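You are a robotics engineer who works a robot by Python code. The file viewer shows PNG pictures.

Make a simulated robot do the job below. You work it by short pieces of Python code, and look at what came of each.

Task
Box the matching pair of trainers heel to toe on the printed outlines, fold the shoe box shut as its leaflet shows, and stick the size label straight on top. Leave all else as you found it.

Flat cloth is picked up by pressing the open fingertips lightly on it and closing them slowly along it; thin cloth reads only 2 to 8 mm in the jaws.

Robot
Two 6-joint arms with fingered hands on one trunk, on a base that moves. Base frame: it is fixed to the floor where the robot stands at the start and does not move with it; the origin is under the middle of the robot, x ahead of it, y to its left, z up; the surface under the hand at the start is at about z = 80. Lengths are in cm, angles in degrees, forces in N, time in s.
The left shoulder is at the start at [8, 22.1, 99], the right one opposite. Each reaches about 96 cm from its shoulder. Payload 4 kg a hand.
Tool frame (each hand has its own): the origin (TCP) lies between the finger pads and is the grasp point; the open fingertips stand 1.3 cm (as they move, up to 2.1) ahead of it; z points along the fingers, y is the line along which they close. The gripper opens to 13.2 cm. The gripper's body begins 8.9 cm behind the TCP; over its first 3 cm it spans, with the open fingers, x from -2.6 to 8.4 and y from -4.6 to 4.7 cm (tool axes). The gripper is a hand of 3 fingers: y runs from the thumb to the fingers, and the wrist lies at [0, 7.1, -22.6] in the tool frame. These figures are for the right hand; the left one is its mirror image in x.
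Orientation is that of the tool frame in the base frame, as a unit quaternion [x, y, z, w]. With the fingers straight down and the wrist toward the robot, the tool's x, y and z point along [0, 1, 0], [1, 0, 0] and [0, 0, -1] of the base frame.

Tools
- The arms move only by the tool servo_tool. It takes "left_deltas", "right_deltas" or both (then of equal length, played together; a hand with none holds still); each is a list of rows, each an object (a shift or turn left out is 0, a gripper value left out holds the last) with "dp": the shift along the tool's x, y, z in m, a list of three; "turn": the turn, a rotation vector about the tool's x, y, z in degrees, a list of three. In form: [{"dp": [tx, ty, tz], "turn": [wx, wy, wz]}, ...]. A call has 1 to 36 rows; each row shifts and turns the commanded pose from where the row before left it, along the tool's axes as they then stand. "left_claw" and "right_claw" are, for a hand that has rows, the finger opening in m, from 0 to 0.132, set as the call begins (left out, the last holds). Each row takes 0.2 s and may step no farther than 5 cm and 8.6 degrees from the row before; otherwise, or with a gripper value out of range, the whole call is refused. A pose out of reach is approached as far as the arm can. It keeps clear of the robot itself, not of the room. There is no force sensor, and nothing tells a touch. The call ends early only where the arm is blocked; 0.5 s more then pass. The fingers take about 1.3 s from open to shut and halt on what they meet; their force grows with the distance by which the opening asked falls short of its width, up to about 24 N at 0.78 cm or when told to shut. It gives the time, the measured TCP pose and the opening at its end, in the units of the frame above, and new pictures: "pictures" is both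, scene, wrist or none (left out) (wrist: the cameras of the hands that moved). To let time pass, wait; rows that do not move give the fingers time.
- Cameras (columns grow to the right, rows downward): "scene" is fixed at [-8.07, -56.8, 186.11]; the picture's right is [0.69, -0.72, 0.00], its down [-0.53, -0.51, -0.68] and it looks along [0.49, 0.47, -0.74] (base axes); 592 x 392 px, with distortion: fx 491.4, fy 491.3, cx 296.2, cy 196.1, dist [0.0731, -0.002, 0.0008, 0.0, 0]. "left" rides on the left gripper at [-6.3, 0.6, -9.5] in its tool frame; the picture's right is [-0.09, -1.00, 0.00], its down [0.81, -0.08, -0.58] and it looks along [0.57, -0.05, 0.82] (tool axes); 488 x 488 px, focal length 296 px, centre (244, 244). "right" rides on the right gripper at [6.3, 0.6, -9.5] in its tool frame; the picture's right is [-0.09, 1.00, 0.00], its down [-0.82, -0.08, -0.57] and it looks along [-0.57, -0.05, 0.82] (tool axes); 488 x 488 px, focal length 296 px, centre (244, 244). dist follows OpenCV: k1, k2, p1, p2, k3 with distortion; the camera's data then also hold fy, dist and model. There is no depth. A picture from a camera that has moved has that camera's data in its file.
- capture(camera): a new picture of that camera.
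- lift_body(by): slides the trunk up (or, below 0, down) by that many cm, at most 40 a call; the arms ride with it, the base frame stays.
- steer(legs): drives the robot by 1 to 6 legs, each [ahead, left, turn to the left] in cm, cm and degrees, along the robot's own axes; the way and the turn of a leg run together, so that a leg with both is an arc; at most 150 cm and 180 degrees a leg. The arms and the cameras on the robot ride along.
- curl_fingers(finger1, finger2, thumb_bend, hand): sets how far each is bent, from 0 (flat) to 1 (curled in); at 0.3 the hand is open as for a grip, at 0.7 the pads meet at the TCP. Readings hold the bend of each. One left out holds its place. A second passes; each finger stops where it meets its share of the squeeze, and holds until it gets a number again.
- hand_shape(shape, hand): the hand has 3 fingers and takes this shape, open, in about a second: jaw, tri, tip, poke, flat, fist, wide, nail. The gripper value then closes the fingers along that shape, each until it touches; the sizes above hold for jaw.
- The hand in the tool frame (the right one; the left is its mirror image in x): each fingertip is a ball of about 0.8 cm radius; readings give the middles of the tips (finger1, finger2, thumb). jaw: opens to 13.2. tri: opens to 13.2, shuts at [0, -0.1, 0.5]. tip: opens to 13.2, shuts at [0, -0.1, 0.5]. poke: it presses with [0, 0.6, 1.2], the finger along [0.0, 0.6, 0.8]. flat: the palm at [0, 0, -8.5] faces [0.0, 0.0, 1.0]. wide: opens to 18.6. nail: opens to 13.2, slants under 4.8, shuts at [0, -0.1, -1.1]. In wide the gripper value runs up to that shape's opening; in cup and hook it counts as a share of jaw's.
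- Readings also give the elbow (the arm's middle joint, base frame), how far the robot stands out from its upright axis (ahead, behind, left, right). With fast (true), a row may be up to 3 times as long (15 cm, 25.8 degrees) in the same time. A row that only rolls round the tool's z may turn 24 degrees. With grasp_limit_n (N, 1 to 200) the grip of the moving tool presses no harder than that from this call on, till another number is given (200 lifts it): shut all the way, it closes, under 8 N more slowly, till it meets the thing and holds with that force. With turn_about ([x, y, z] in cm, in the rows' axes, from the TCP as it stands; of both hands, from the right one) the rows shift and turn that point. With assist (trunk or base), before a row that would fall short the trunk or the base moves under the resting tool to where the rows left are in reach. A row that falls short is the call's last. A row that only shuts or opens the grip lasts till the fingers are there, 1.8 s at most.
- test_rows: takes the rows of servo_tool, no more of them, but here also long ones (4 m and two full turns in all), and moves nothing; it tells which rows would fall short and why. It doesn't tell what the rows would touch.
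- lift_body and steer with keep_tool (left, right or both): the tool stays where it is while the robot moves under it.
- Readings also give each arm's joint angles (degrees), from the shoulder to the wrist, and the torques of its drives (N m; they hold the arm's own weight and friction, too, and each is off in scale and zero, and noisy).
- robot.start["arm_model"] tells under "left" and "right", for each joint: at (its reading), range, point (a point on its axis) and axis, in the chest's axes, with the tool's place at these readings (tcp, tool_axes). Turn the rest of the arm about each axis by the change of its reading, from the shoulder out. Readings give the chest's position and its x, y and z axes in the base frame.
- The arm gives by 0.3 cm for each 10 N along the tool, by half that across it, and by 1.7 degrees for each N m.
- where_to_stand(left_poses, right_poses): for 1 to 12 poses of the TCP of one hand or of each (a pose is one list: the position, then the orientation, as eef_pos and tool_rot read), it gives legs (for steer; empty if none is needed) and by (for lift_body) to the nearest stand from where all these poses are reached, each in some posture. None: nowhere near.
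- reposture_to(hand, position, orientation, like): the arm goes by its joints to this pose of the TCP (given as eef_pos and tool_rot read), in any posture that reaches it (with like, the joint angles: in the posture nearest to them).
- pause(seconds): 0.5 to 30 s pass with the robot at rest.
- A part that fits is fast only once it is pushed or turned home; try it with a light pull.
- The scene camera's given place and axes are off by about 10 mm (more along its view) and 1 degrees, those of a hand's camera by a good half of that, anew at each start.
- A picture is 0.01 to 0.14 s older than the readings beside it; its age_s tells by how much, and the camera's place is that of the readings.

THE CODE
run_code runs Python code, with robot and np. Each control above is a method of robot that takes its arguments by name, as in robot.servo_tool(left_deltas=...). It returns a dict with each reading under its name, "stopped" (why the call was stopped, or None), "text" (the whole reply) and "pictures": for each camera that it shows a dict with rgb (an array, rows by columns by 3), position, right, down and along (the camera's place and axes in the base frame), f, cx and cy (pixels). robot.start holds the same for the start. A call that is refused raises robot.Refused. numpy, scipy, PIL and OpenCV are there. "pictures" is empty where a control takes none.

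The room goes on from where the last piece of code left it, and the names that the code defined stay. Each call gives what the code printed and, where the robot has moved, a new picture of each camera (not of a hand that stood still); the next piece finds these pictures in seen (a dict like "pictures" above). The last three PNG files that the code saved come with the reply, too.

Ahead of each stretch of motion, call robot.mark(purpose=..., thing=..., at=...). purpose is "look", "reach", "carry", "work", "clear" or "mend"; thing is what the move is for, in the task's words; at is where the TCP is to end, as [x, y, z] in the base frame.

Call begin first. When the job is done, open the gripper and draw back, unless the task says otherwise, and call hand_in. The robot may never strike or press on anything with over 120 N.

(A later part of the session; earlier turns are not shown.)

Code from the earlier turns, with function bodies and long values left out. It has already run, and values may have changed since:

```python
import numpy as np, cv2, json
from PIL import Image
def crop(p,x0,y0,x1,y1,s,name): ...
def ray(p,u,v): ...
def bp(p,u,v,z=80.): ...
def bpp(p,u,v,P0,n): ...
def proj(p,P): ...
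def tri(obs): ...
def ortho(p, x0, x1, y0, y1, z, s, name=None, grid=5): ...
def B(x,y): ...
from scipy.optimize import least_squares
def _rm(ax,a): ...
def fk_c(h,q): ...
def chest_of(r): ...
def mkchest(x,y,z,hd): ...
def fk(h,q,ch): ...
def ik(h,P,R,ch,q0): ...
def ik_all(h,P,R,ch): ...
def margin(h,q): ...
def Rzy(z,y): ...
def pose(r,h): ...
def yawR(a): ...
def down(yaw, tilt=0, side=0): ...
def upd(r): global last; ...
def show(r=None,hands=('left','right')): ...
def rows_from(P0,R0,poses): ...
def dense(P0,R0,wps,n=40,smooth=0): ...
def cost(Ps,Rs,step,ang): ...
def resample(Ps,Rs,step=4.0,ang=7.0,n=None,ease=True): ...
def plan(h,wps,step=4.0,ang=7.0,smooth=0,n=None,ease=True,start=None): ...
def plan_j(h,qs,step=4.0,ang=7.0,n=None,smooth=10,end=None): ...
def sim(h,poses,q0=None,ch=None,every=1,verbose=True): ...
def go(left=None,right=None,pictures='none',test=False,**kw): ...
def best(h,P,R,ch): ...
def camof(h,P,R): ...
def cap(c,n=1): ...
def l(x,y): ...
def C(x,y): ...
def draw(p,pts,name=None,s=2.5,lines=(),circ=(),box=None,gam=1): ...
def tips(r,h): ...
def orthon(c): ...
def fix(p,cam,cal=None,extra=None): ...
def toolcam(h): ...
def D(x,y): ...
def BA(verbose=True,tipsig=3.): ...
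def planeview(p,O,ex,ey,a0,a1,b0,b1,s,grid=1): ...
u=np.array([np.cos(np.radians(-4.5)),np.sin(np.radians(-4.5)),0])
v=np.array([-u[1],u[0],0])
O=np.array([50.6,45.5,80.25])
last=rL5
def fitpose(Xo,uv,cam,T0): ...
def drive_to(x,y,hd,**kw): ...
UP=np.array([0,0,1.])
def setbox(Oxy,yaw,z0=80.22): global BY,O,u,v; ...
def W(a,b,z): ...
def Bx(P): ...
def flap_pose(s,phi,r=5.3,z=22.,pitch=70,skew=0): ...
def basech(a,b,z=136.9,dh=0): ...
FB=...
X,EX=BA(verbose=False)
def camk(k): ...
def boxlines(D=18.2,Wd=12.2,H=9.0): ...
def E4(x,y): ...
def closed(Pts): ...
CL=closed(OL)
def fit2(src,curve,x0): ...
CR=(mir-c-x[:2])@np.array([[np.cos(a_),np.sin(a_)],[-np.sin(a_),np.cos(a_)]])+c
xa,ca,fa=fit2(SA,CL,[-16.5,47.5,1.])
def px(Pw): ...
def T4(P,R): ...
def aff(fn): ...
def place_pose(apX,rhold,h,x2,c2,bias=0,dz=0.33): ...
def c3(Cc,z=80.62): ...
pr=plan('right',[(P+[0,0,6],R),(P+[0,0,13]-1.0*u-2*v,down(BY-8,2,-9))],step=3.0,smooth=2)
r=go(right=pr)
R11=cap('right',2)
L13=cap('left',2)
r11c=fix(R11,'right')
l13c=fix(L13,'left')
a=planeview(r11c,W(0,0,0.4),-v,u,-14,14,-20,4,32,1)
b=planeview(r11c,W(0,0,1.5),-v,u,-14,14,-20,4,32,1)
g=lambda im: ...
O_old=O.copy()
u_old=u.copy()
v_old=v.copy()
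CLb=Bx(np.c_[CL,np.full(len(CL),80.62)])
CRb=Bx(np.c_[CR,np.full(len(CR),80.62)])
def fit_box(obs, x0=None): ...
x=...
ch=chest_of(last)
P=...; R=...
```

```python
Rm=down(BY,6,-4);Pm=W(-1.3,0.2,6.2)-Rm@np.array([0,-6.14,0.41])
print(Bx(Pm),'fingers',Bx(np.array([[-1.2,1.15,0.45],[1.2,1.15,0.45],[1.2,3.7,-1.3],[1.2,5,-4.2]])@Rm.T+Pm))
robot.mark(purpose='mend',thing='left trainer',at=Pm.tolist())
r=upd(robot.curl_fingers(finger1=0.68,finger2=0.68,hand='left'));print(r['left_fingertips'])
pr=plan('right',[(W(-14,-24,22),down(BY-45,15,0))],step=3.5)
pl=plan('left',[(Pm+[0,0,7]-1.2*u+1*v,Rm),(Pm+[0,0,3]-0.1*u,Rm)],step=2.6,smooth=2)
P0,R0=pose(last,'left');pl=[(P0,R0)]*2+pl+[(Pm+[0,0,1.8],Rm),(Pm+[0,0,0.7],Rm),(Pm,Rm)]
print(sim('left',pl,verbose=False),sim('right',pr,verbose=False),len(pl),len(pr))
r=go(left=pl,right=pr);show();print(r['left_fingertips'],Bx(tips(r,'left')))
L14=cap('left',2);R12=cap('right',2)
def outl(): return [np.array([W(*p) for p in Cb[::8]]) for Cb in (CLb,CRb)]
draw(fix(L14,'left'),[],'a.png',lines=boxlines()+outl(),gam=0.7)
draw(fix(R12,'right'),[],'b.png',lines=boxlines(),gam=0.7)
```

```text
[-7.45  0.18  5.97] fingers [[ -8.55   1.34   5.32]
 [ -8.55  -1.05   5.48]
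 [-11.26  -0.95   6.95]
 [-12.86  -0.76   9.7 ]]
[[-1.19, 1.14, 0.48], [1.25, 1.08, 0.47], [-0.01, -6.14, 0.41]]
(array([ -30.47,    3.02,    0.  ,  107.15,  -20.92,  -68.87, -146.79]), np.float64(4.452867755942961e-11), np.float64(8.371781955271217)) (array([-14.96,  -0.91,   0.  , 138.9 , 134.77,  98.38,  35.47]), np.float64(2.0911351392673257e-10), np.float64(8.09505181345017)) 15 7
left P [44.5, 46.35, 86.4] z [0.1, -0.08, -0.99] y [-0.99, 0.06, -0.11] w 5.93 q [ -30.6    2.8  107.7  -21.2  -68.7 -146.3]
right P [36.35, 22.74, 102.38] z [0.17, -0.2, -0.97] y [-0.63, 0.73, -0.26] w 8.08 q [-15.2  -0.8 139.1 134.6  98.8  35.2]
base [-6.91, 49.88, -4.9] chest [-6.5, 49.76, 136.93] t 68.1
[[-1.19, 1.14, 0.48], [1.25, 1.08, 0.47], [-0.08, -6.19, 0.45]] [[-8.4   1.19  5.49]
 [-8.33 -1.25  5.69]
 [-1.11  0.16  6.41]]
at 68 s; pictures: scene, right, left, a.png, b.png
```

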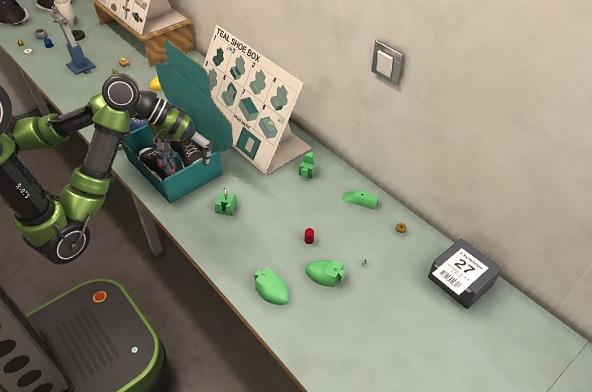

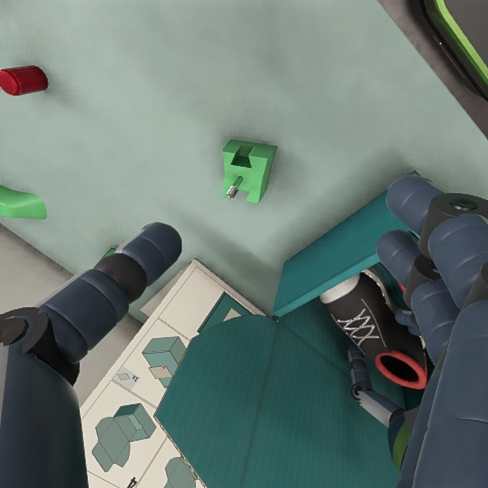

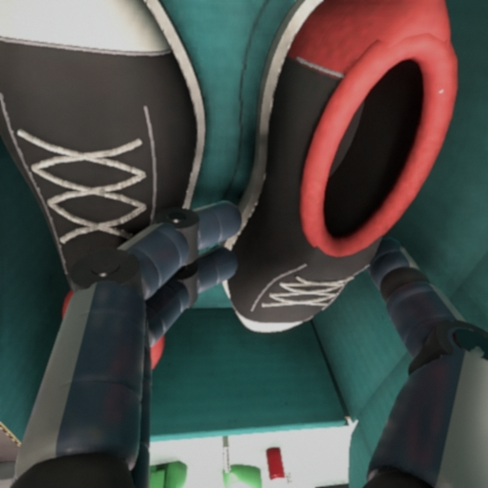

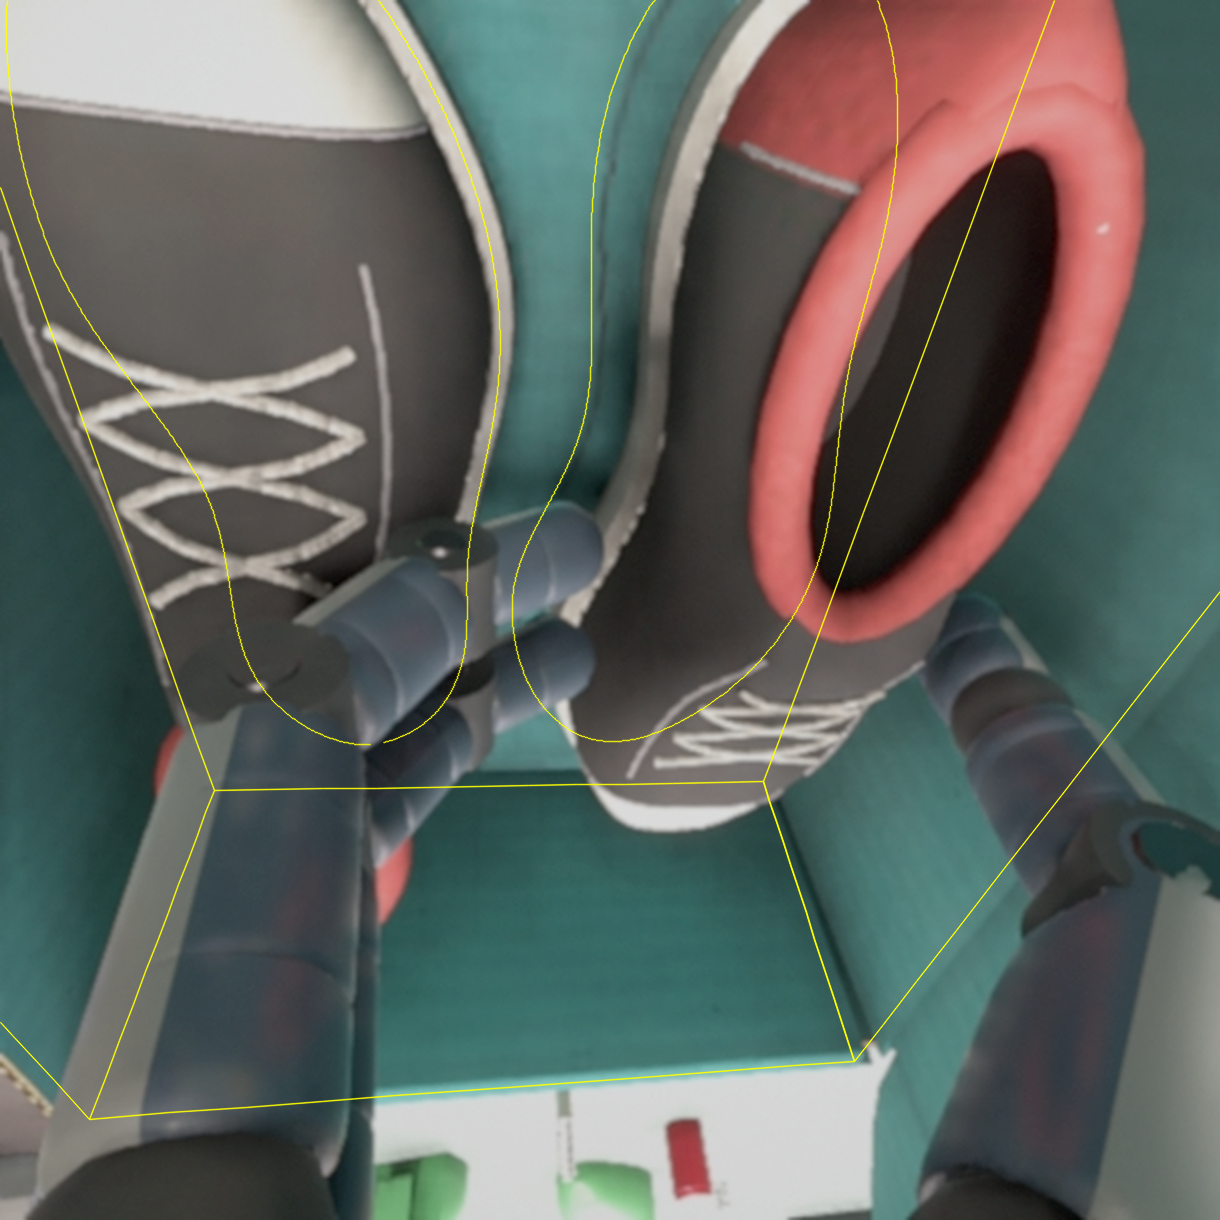

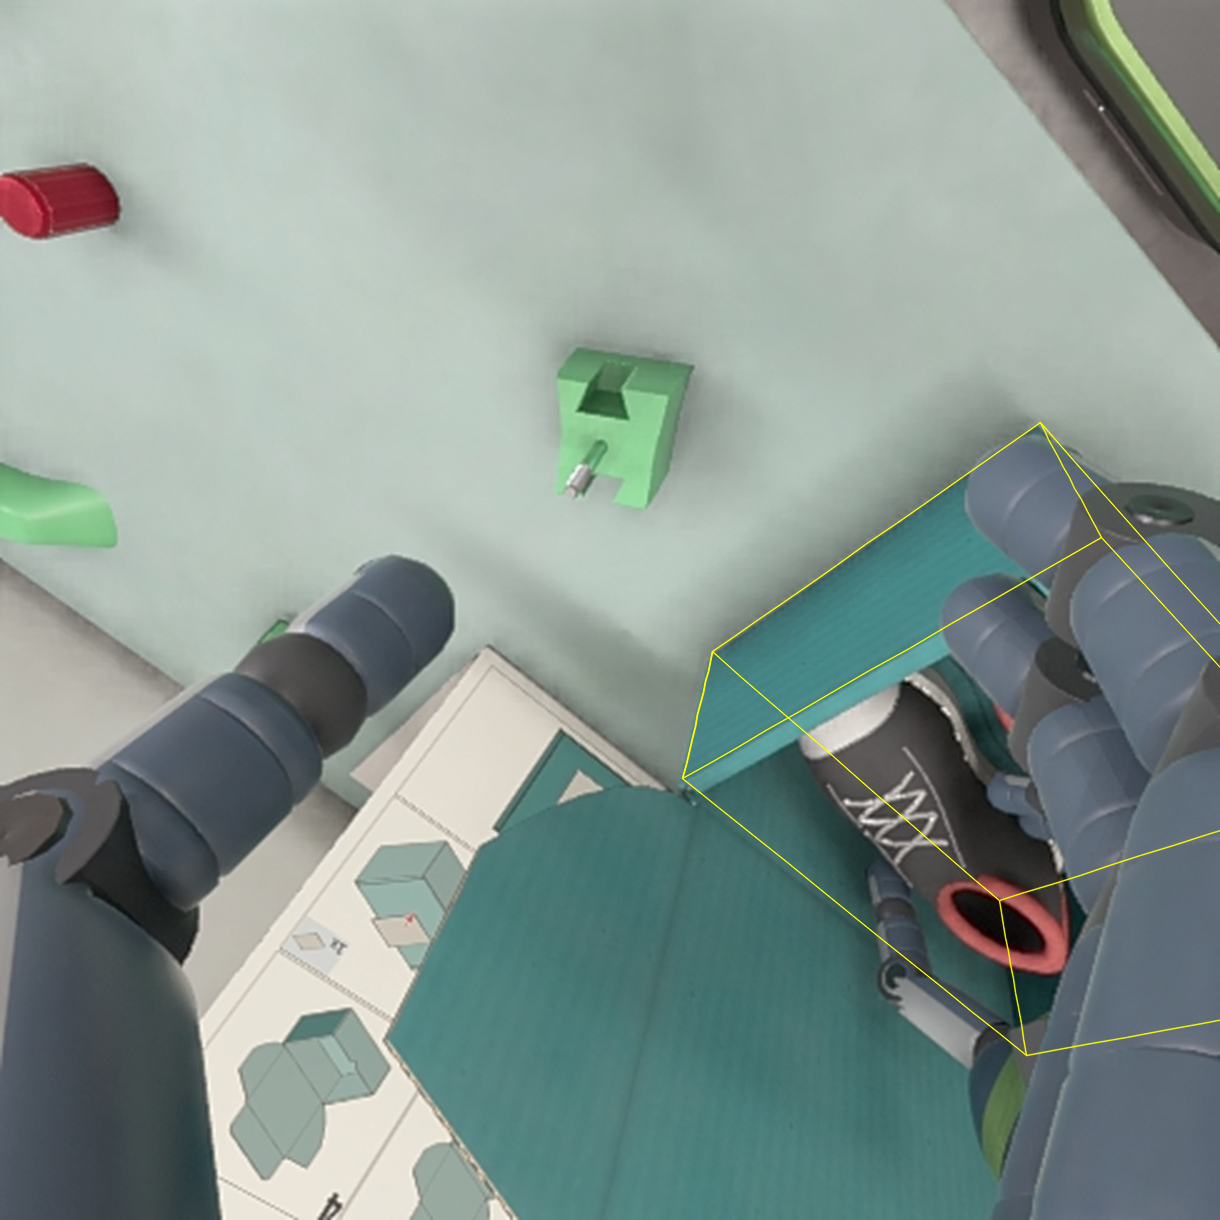

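```python
r=upd(robot.curl_fingers(thumb_bend=0.465,hand='left'));print(r['left_fingertips'],r['left_bend'],Bx(tips(r,'left')))
L15=cap('left',2);R13=cap('right',1)
draw(fix(L15,'left'),[],'a.png',lines=boxlines()+outl(),gam=0.7)
Image.fromarray(np.hstack([draw(p,[],box=(300,250,450,420),s=5,gam=0.7) for p in (R12,R13)])).save('b.png')
```

```text
[[-1.2, 1.6, 0.62], [1.04, 1.66, 0.71], [0.1, -4.56, 0.4]] [0.65, 0.64, 0.48] [[-8.9   1.12  5.22]
 [-8.94 -1.12  5.29]
 [-2.79 -0.08  6.17]]
at 70 s; pictures: scene, left, a.png, b.png
```

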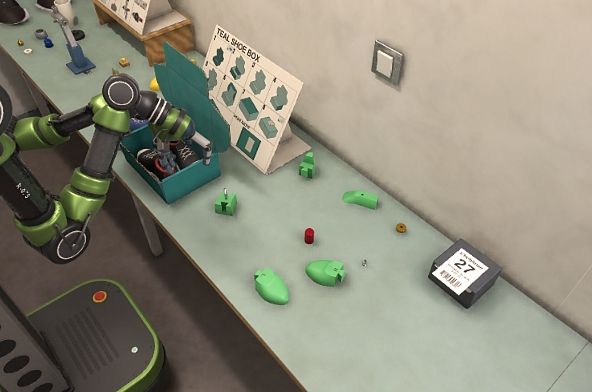

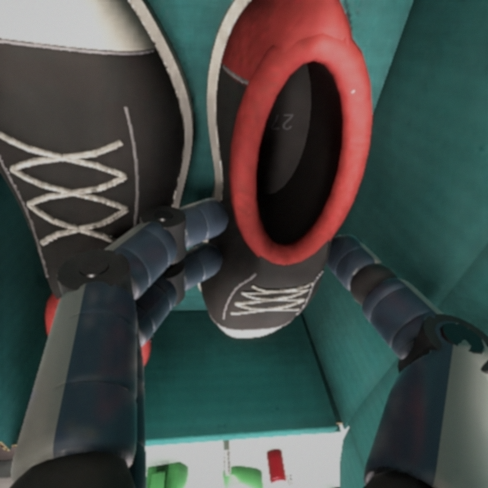

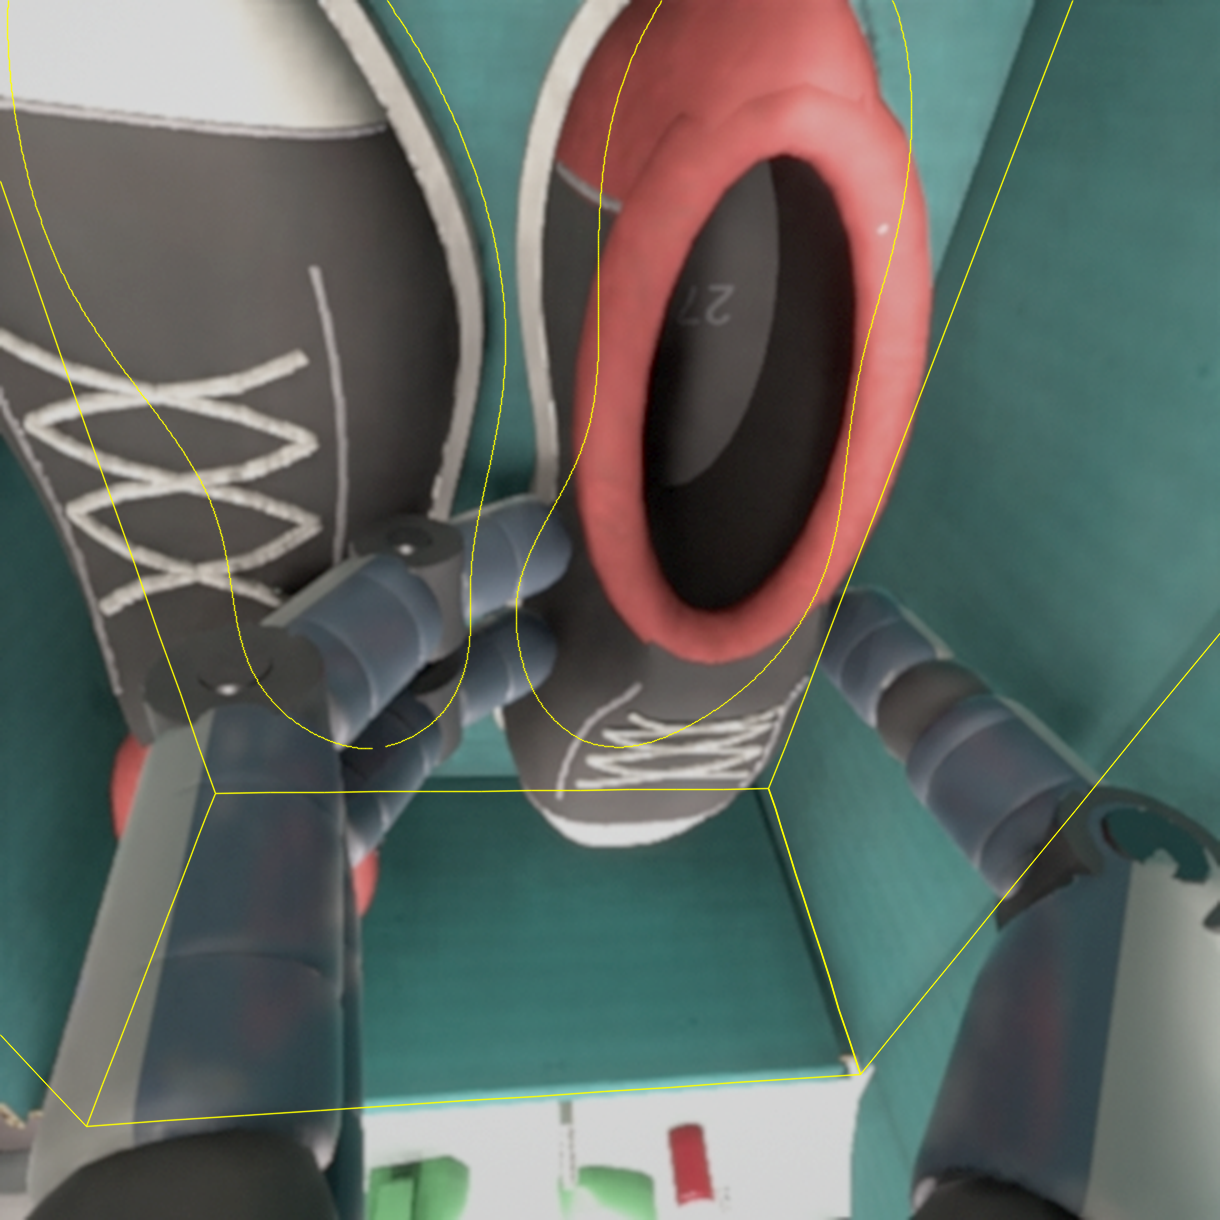

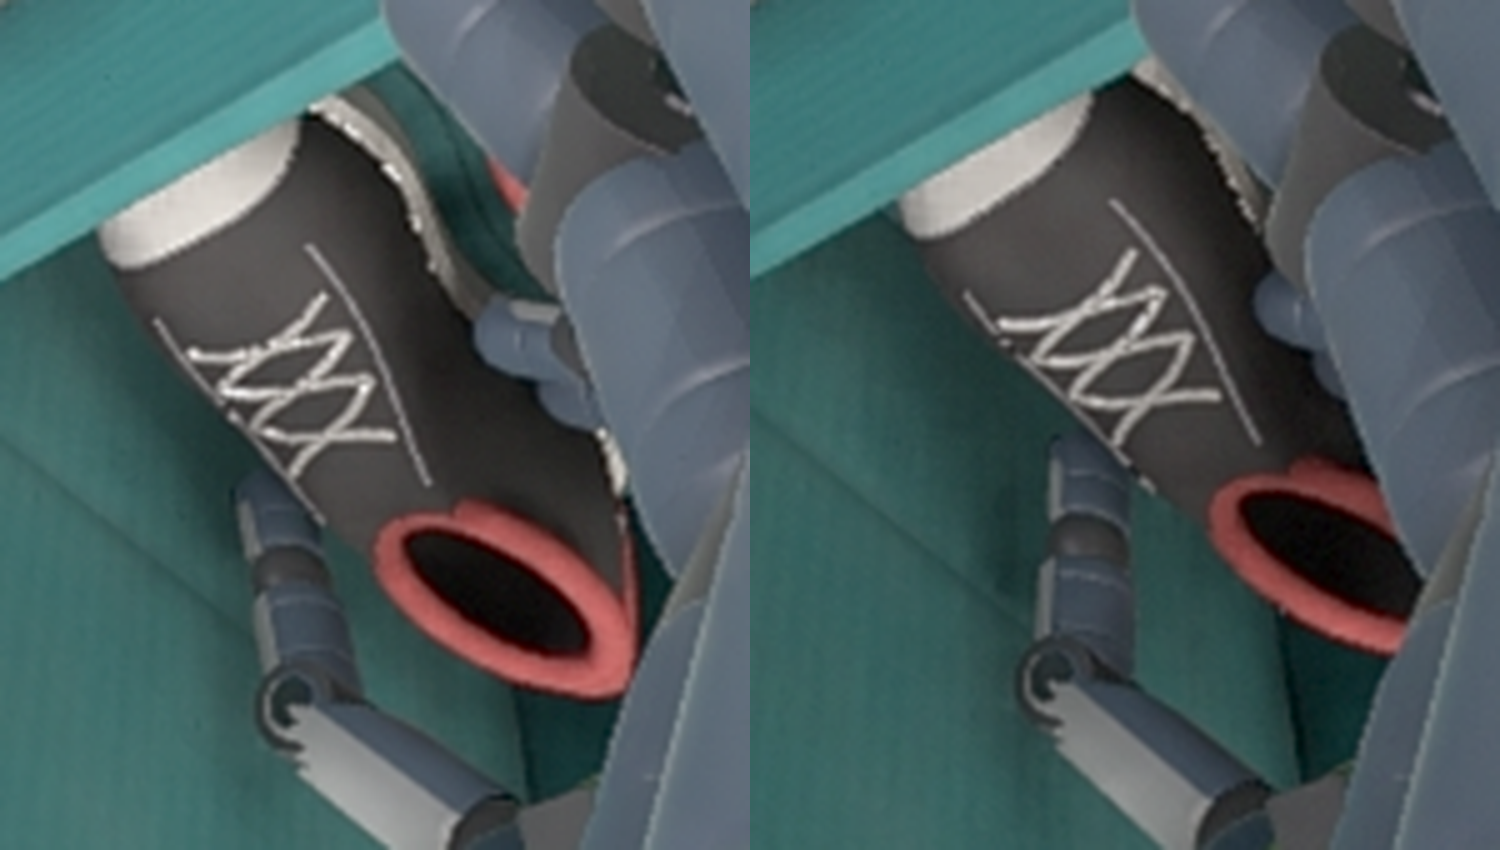

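```python
l15=fix(L15,'left');r13=fix(R13,'right');r12=fix(R12,'right')
draw(r13,[],'b.png',lines=boxlines(),box=(250,150,488,440),s=4.5,gam=0.7)
# box shift from the right camera, which stood still
p0=np.float32([[285,261],[273,311],[416,170],[155,416]])
p1,st,er=cv2.calcOpticalFlowPyrLK(cv2.cvtColor(R12['rgb'],cv2.COLOR_RGB2GRAY),cv2.cvtColor(R13['rgb'],cv2.COLOR_RGB2GRAY),p0,None,winSize=(15,15));print(p1-p0)
for (a,b),z in zip(zip(p0,p1),(80.3,89.3,80.3,103)): print(Bx(bp(r12,*a,z)),Bx(bp(r12,*b,z)))
fa15={'dot':(883,229),'s1':(556,163),'s2':(620,208),'t1':(640,685),'t2':(560,797)}
x,apn=fitpose(np.array([X['A'+k] for k in fa15]),np.array([l(*p) for p in fa15.values()]),l15,[-15,47,0.4,0,0,0]);print(x)
print('heel,toe',Bx(apn([[61.8,7.7,80.3],[59.6,-11.9,80.3]])))
print('target heel,toe (box coords)',(np.c_[fa(np.array([[61.8,7.7,80.3],[59.6,-11.9,80.3]])),[80.6,80.6]]-O_old)@np.stack([u_old,v_old],1))
```

```text
[[ -7.73   6.63]
 [ -2.48  -1.89]
 [ -0.35 -12.35]
 [  3.28  -1.29]]
[ -0.02 -12.21   0.08] [  1.63 -12.06   0.08]
[ -0.11 -12.31   9.08] [ -0.09 -12.67   9.08]
[-18.16 -12.16   0.08] [-18.81 -13.24   0.08]
[  2.62 -18.48  22.78] [  2.09 -18.47  22.78]
res [-0.1 -0.  -0.1  0.2  0.2 -0.2 -0.2  0.3  0.2 -0.3]
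[-15.87  47.5    0.3    0.7   -0.23   6.58]
heel,toe [[ -7.2    9.13   0.46]
 [ -5.78 -10.54   0.22]]
target heel,toe (box coords) [[ -5.27   9.59]
 [ -5.51 -10.13]]
at 70 s; pictures: b.png
```

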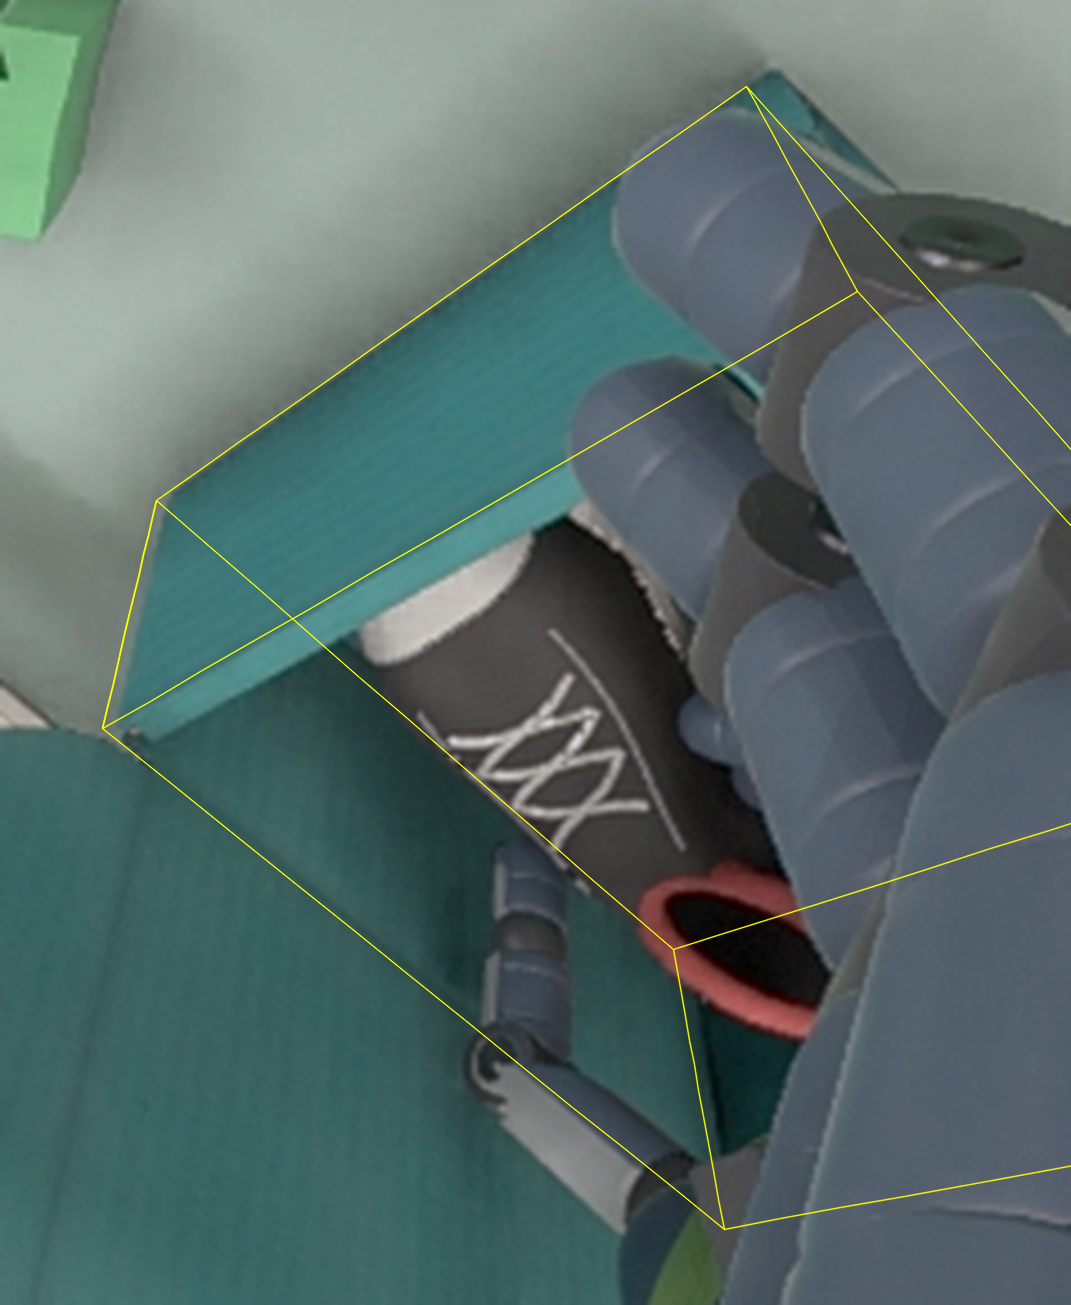

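```python
def F45(x,y): return (250+x/4.5,150+y/4.5)
x=fit_box([(r13,(0,-12.2,0.08),*F45(172,495)),(r13,(0,-12.2,9.05),*F45(120,722)),(r13,(-18.2,-12.2,0.08),*F45(775,70))])
print('left-cam back wall floor line',Bx(bp(l15,*l(1035,0),80.62)),Bx(bp(l15,*l(945,220),80.62)),'far corner',Bx(bp(l15,*l(757,778),80.62)))
l14=fix(L14,'left');print('before far corner',Bx(bp(l14,*l(776,772),80.62)))
```

```text
box [51.19 45.91 -3.83] res [-0.1 -0.3  0.2  0.1 -0.1  0.1]
left-cam back wall floor line [-0.89  9.15  0.4 ] [-1.1   5.82  0.4 ] far corner [ -0.8 -11.1   0.4]
before far corner [  0.08 -11.16   0.4 ]
at 70 s; pictures: none, as the robot has not moved
```

```python
setbox([51.17,45.9],-3.85)
cur=apn([[61.8,7.7,80.3],[59.6,-11.9,80.3]]);tg=np.array([W(-5.2,9.65,0.4),W(-5.45,-10.05,0.4)])
ang=np.degrees(np.arctan2(*(tg[0]-tg[1])[1::-1])-np.arctan2(*(cur[0]-cur[1])[1::-1]));print(ang,Bx(cur))
P,R=pose(last,'left');Rz=yawR(ang);Pn=Rz@(P-cur.mean(0))+tg.mean(0);Pn[2]=P[2];Rn=Rz@R;print(Bx(P),Bx(Pn))
pl=plan('left',[(P+[0,0,0.45],R),(Pn+[0,0,0.45],Rn),(Pn,Rn)],step=0.5,ang=2.0,ease=False)
robot.mark(purpose='mend',thing='left trainer',at=Pn.tolist())
r=go(left=pl);print(len(pl),Bx(pose(r,'left')[0]),r['left_fingertips'],r['left_bend'])
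L16=cap('left',2);R14=cap('right',1)
draw(fix(L16,'left'),[],'a.png',lines=boxlines()+outl(),gam=0.7)
draw(fix(R14,'right'),[],'b.png',lines=boxlines(),box=(250,150,488,440),s=4.5,gam=0.7)
```

```text
-4.758827797765149 [[ -6.56   9.08   0.46]
 [ -5.17 -10.59   0.22]]
[-6.74 -0.05  6.09] [-6.14  0.57  6.09]
5 [-6.13  0.56  6.26] [[-1.23, 0.8, 0.36], [1.2, 1.21, 0.45], [-0.06, -4.79, 0.3]] [0.7, 0.68, 0.48]
at 71 s; pictures: scene, left, a.png, b.png
```

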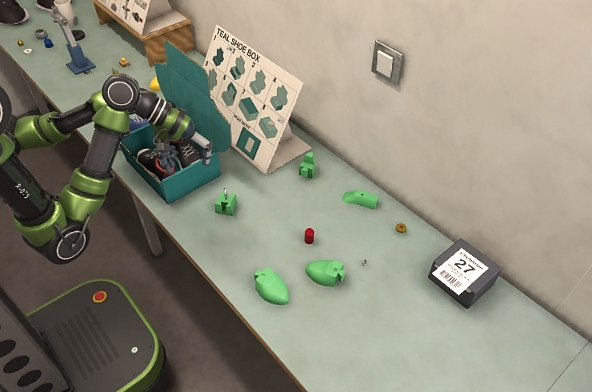

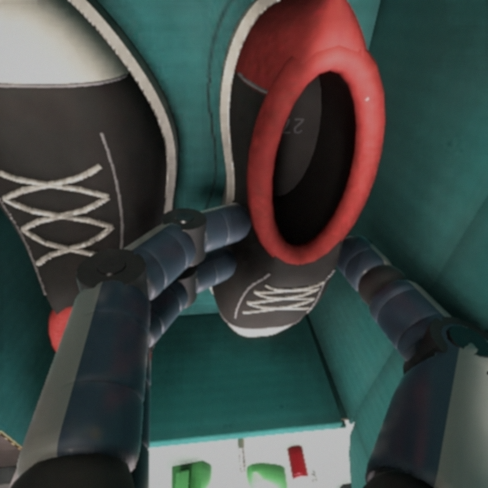

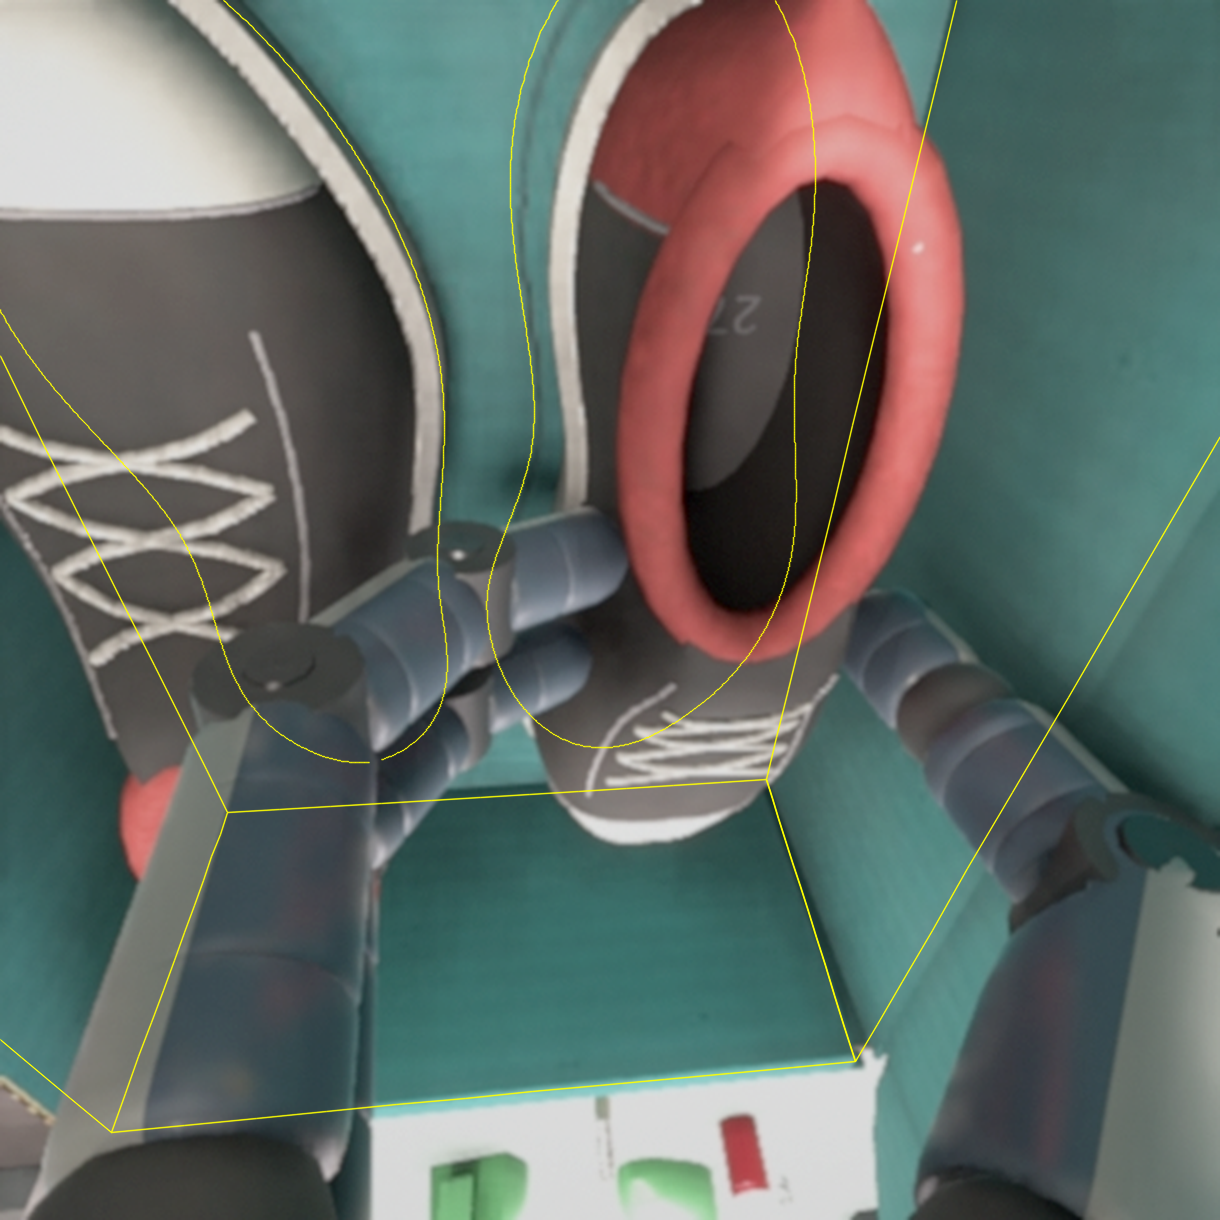

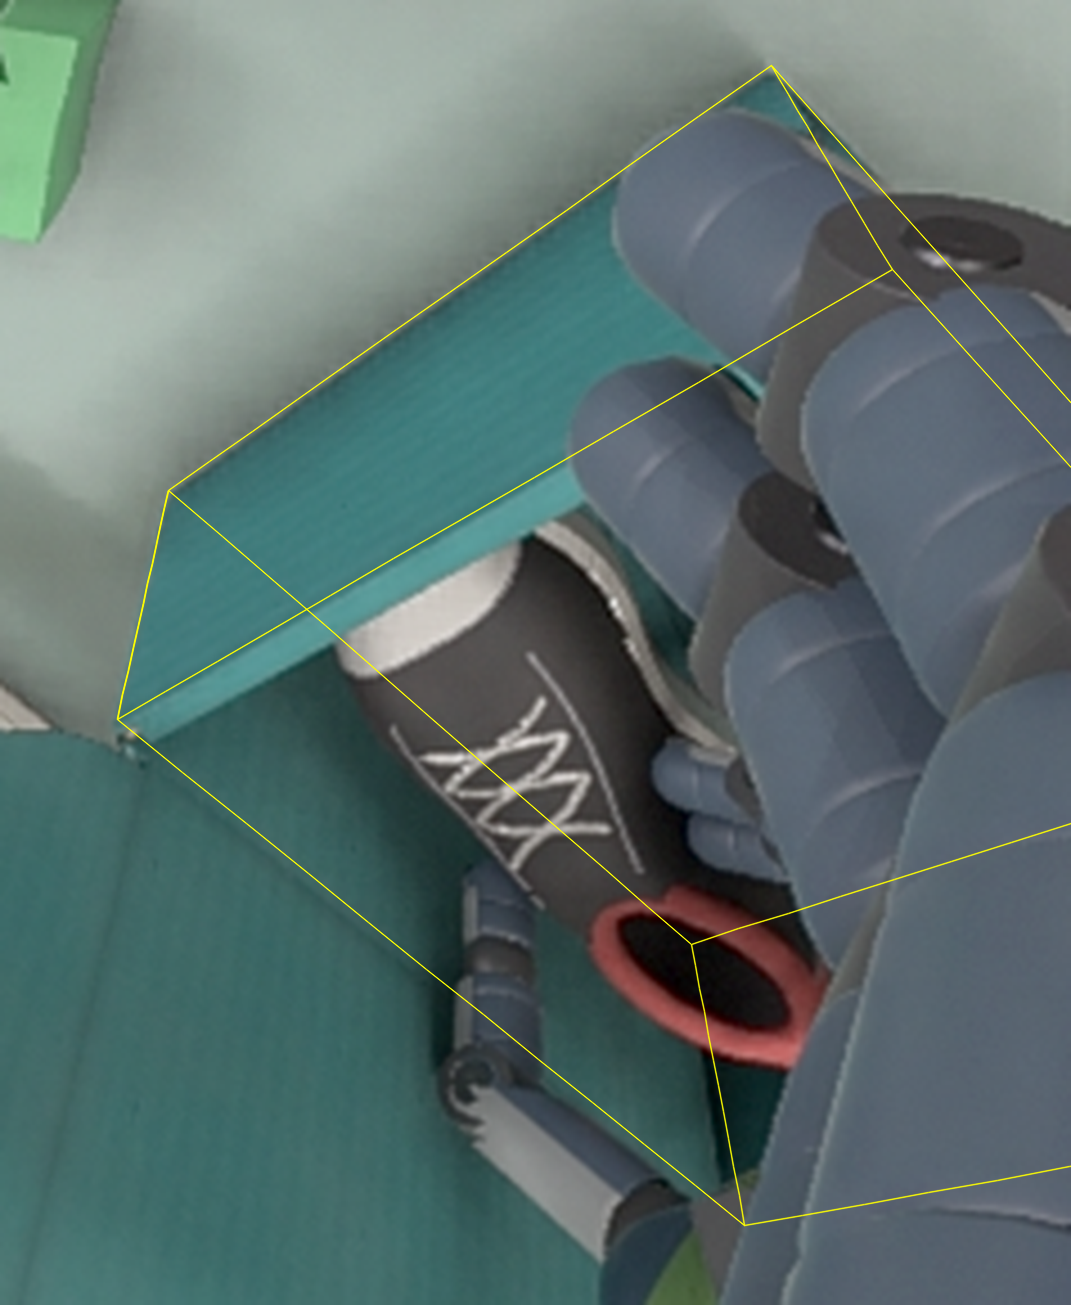

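```python
P,R=pose(last,'left')
r=go(left=[(P-0.22*u,R),(P-0.42*u-0.1*UP,R)])
r=upd(robot.curl_fingers(finger1=0.655,finger2=0.655,thumb_bend=0.435,hand='left'));print(r['left_fingertips'],r['left_bend'])
L17=cap('left',2);R15=cap('right',1)
draw(fix(L17,'left'),[],'a.png',lines=boxlines()+outl(),gam=0.7)
```

```text
[[-1.19, 1.76, 0.6], [1.22, 1.66, 0.51], [0.0, -5.35, 0.33]] [0.65, 0.65, 0.47]
at 75 s; pictures: scene, left, a.png
```

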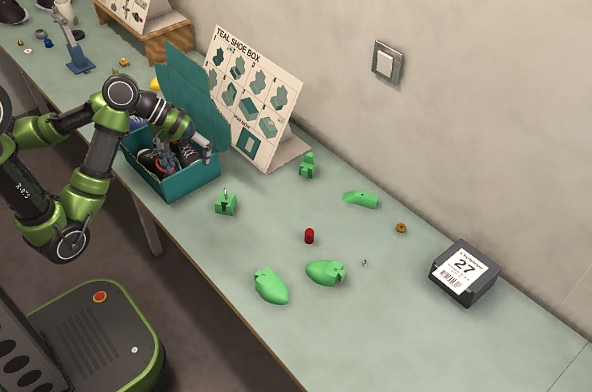

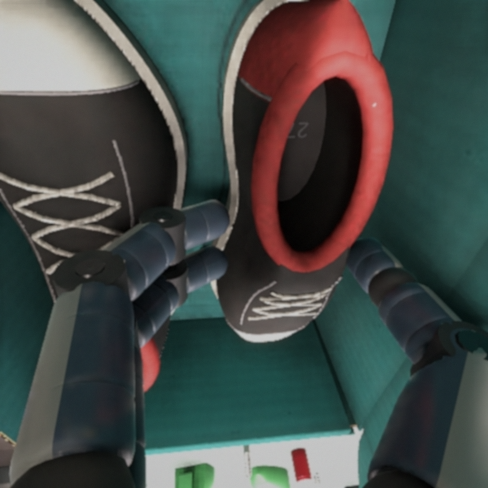

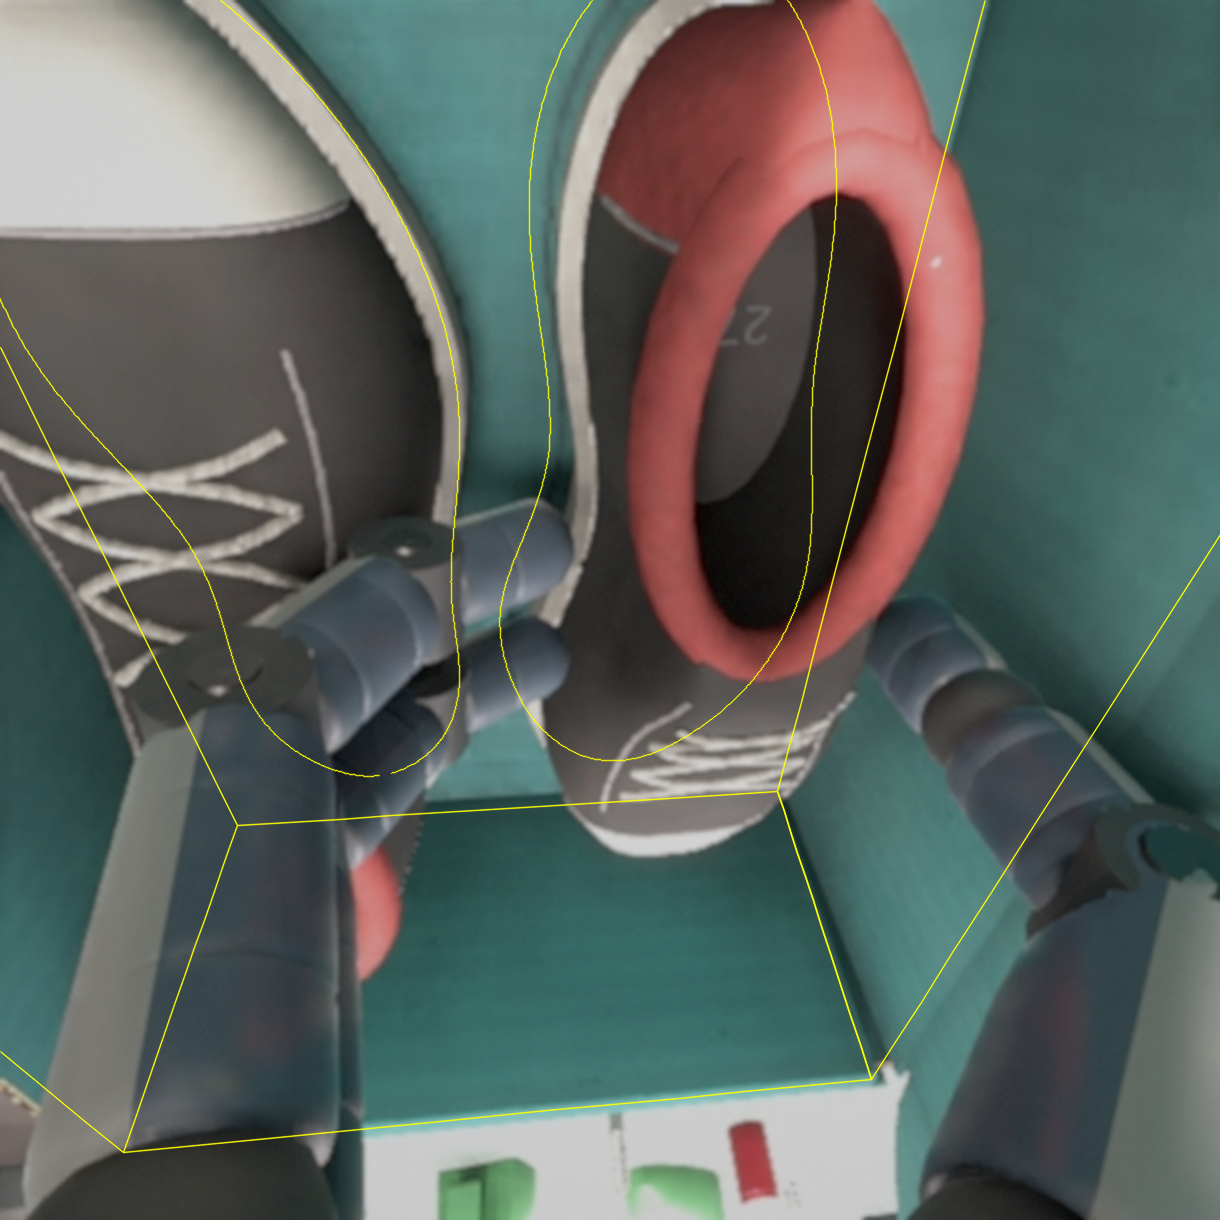

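```python
P,R=pose(last,'left')
Pv=W(-9.5,6,20);Rv=down(BY+4,5,-8)
pl=plan('left',[(P+[0,0,3]-0.1*u,R),(P+[0,0,8]-2*u+0.5*v,R),(Pv,Rv)],step=3.0,smooth=1.5)
print(sim('left',pl,verbose=False))
robot.mark(purpose='reach',thing='left side flap of the lid',at=Pv.tolist())
r=go(left=pl);show(hands=['left']);print(r['left_fingertips'])
L18=cap('left',2);R16=cap('right',2)
draw(fix(L18,'left'),[],'a.png',lines=boxlines(),gam=0.7)
draw(fix(R16,'right'),[],'b.png',lines=boxlines(),gam=0.7)
```

```text
(array([ -22.64,    5.48,    0.  ,  130.47,  -13.93,  -92.1 , -155.2 ]), np.float64(9.333621218280495e-11), np.float64(15.783808666578722))
left P [42.12, 52.37, 100.34] z [0.09, -0.14, -0.99] y [-1.0, -0.01, -0.09] w 5.59 q [ -22.7    5.2  131.   -13.8  -92.1 -155.2]
base [-6.91, 49.88, -4.9] chest [-6.56, 49.78, 136.84] t 77.0
[[-1.18, 1.62, 0.54], [1.22, 1.66, 0.51], [0.0, -5.33, 0.39]]
at 77 s; pictures: scene, left, a.png, b.png
```

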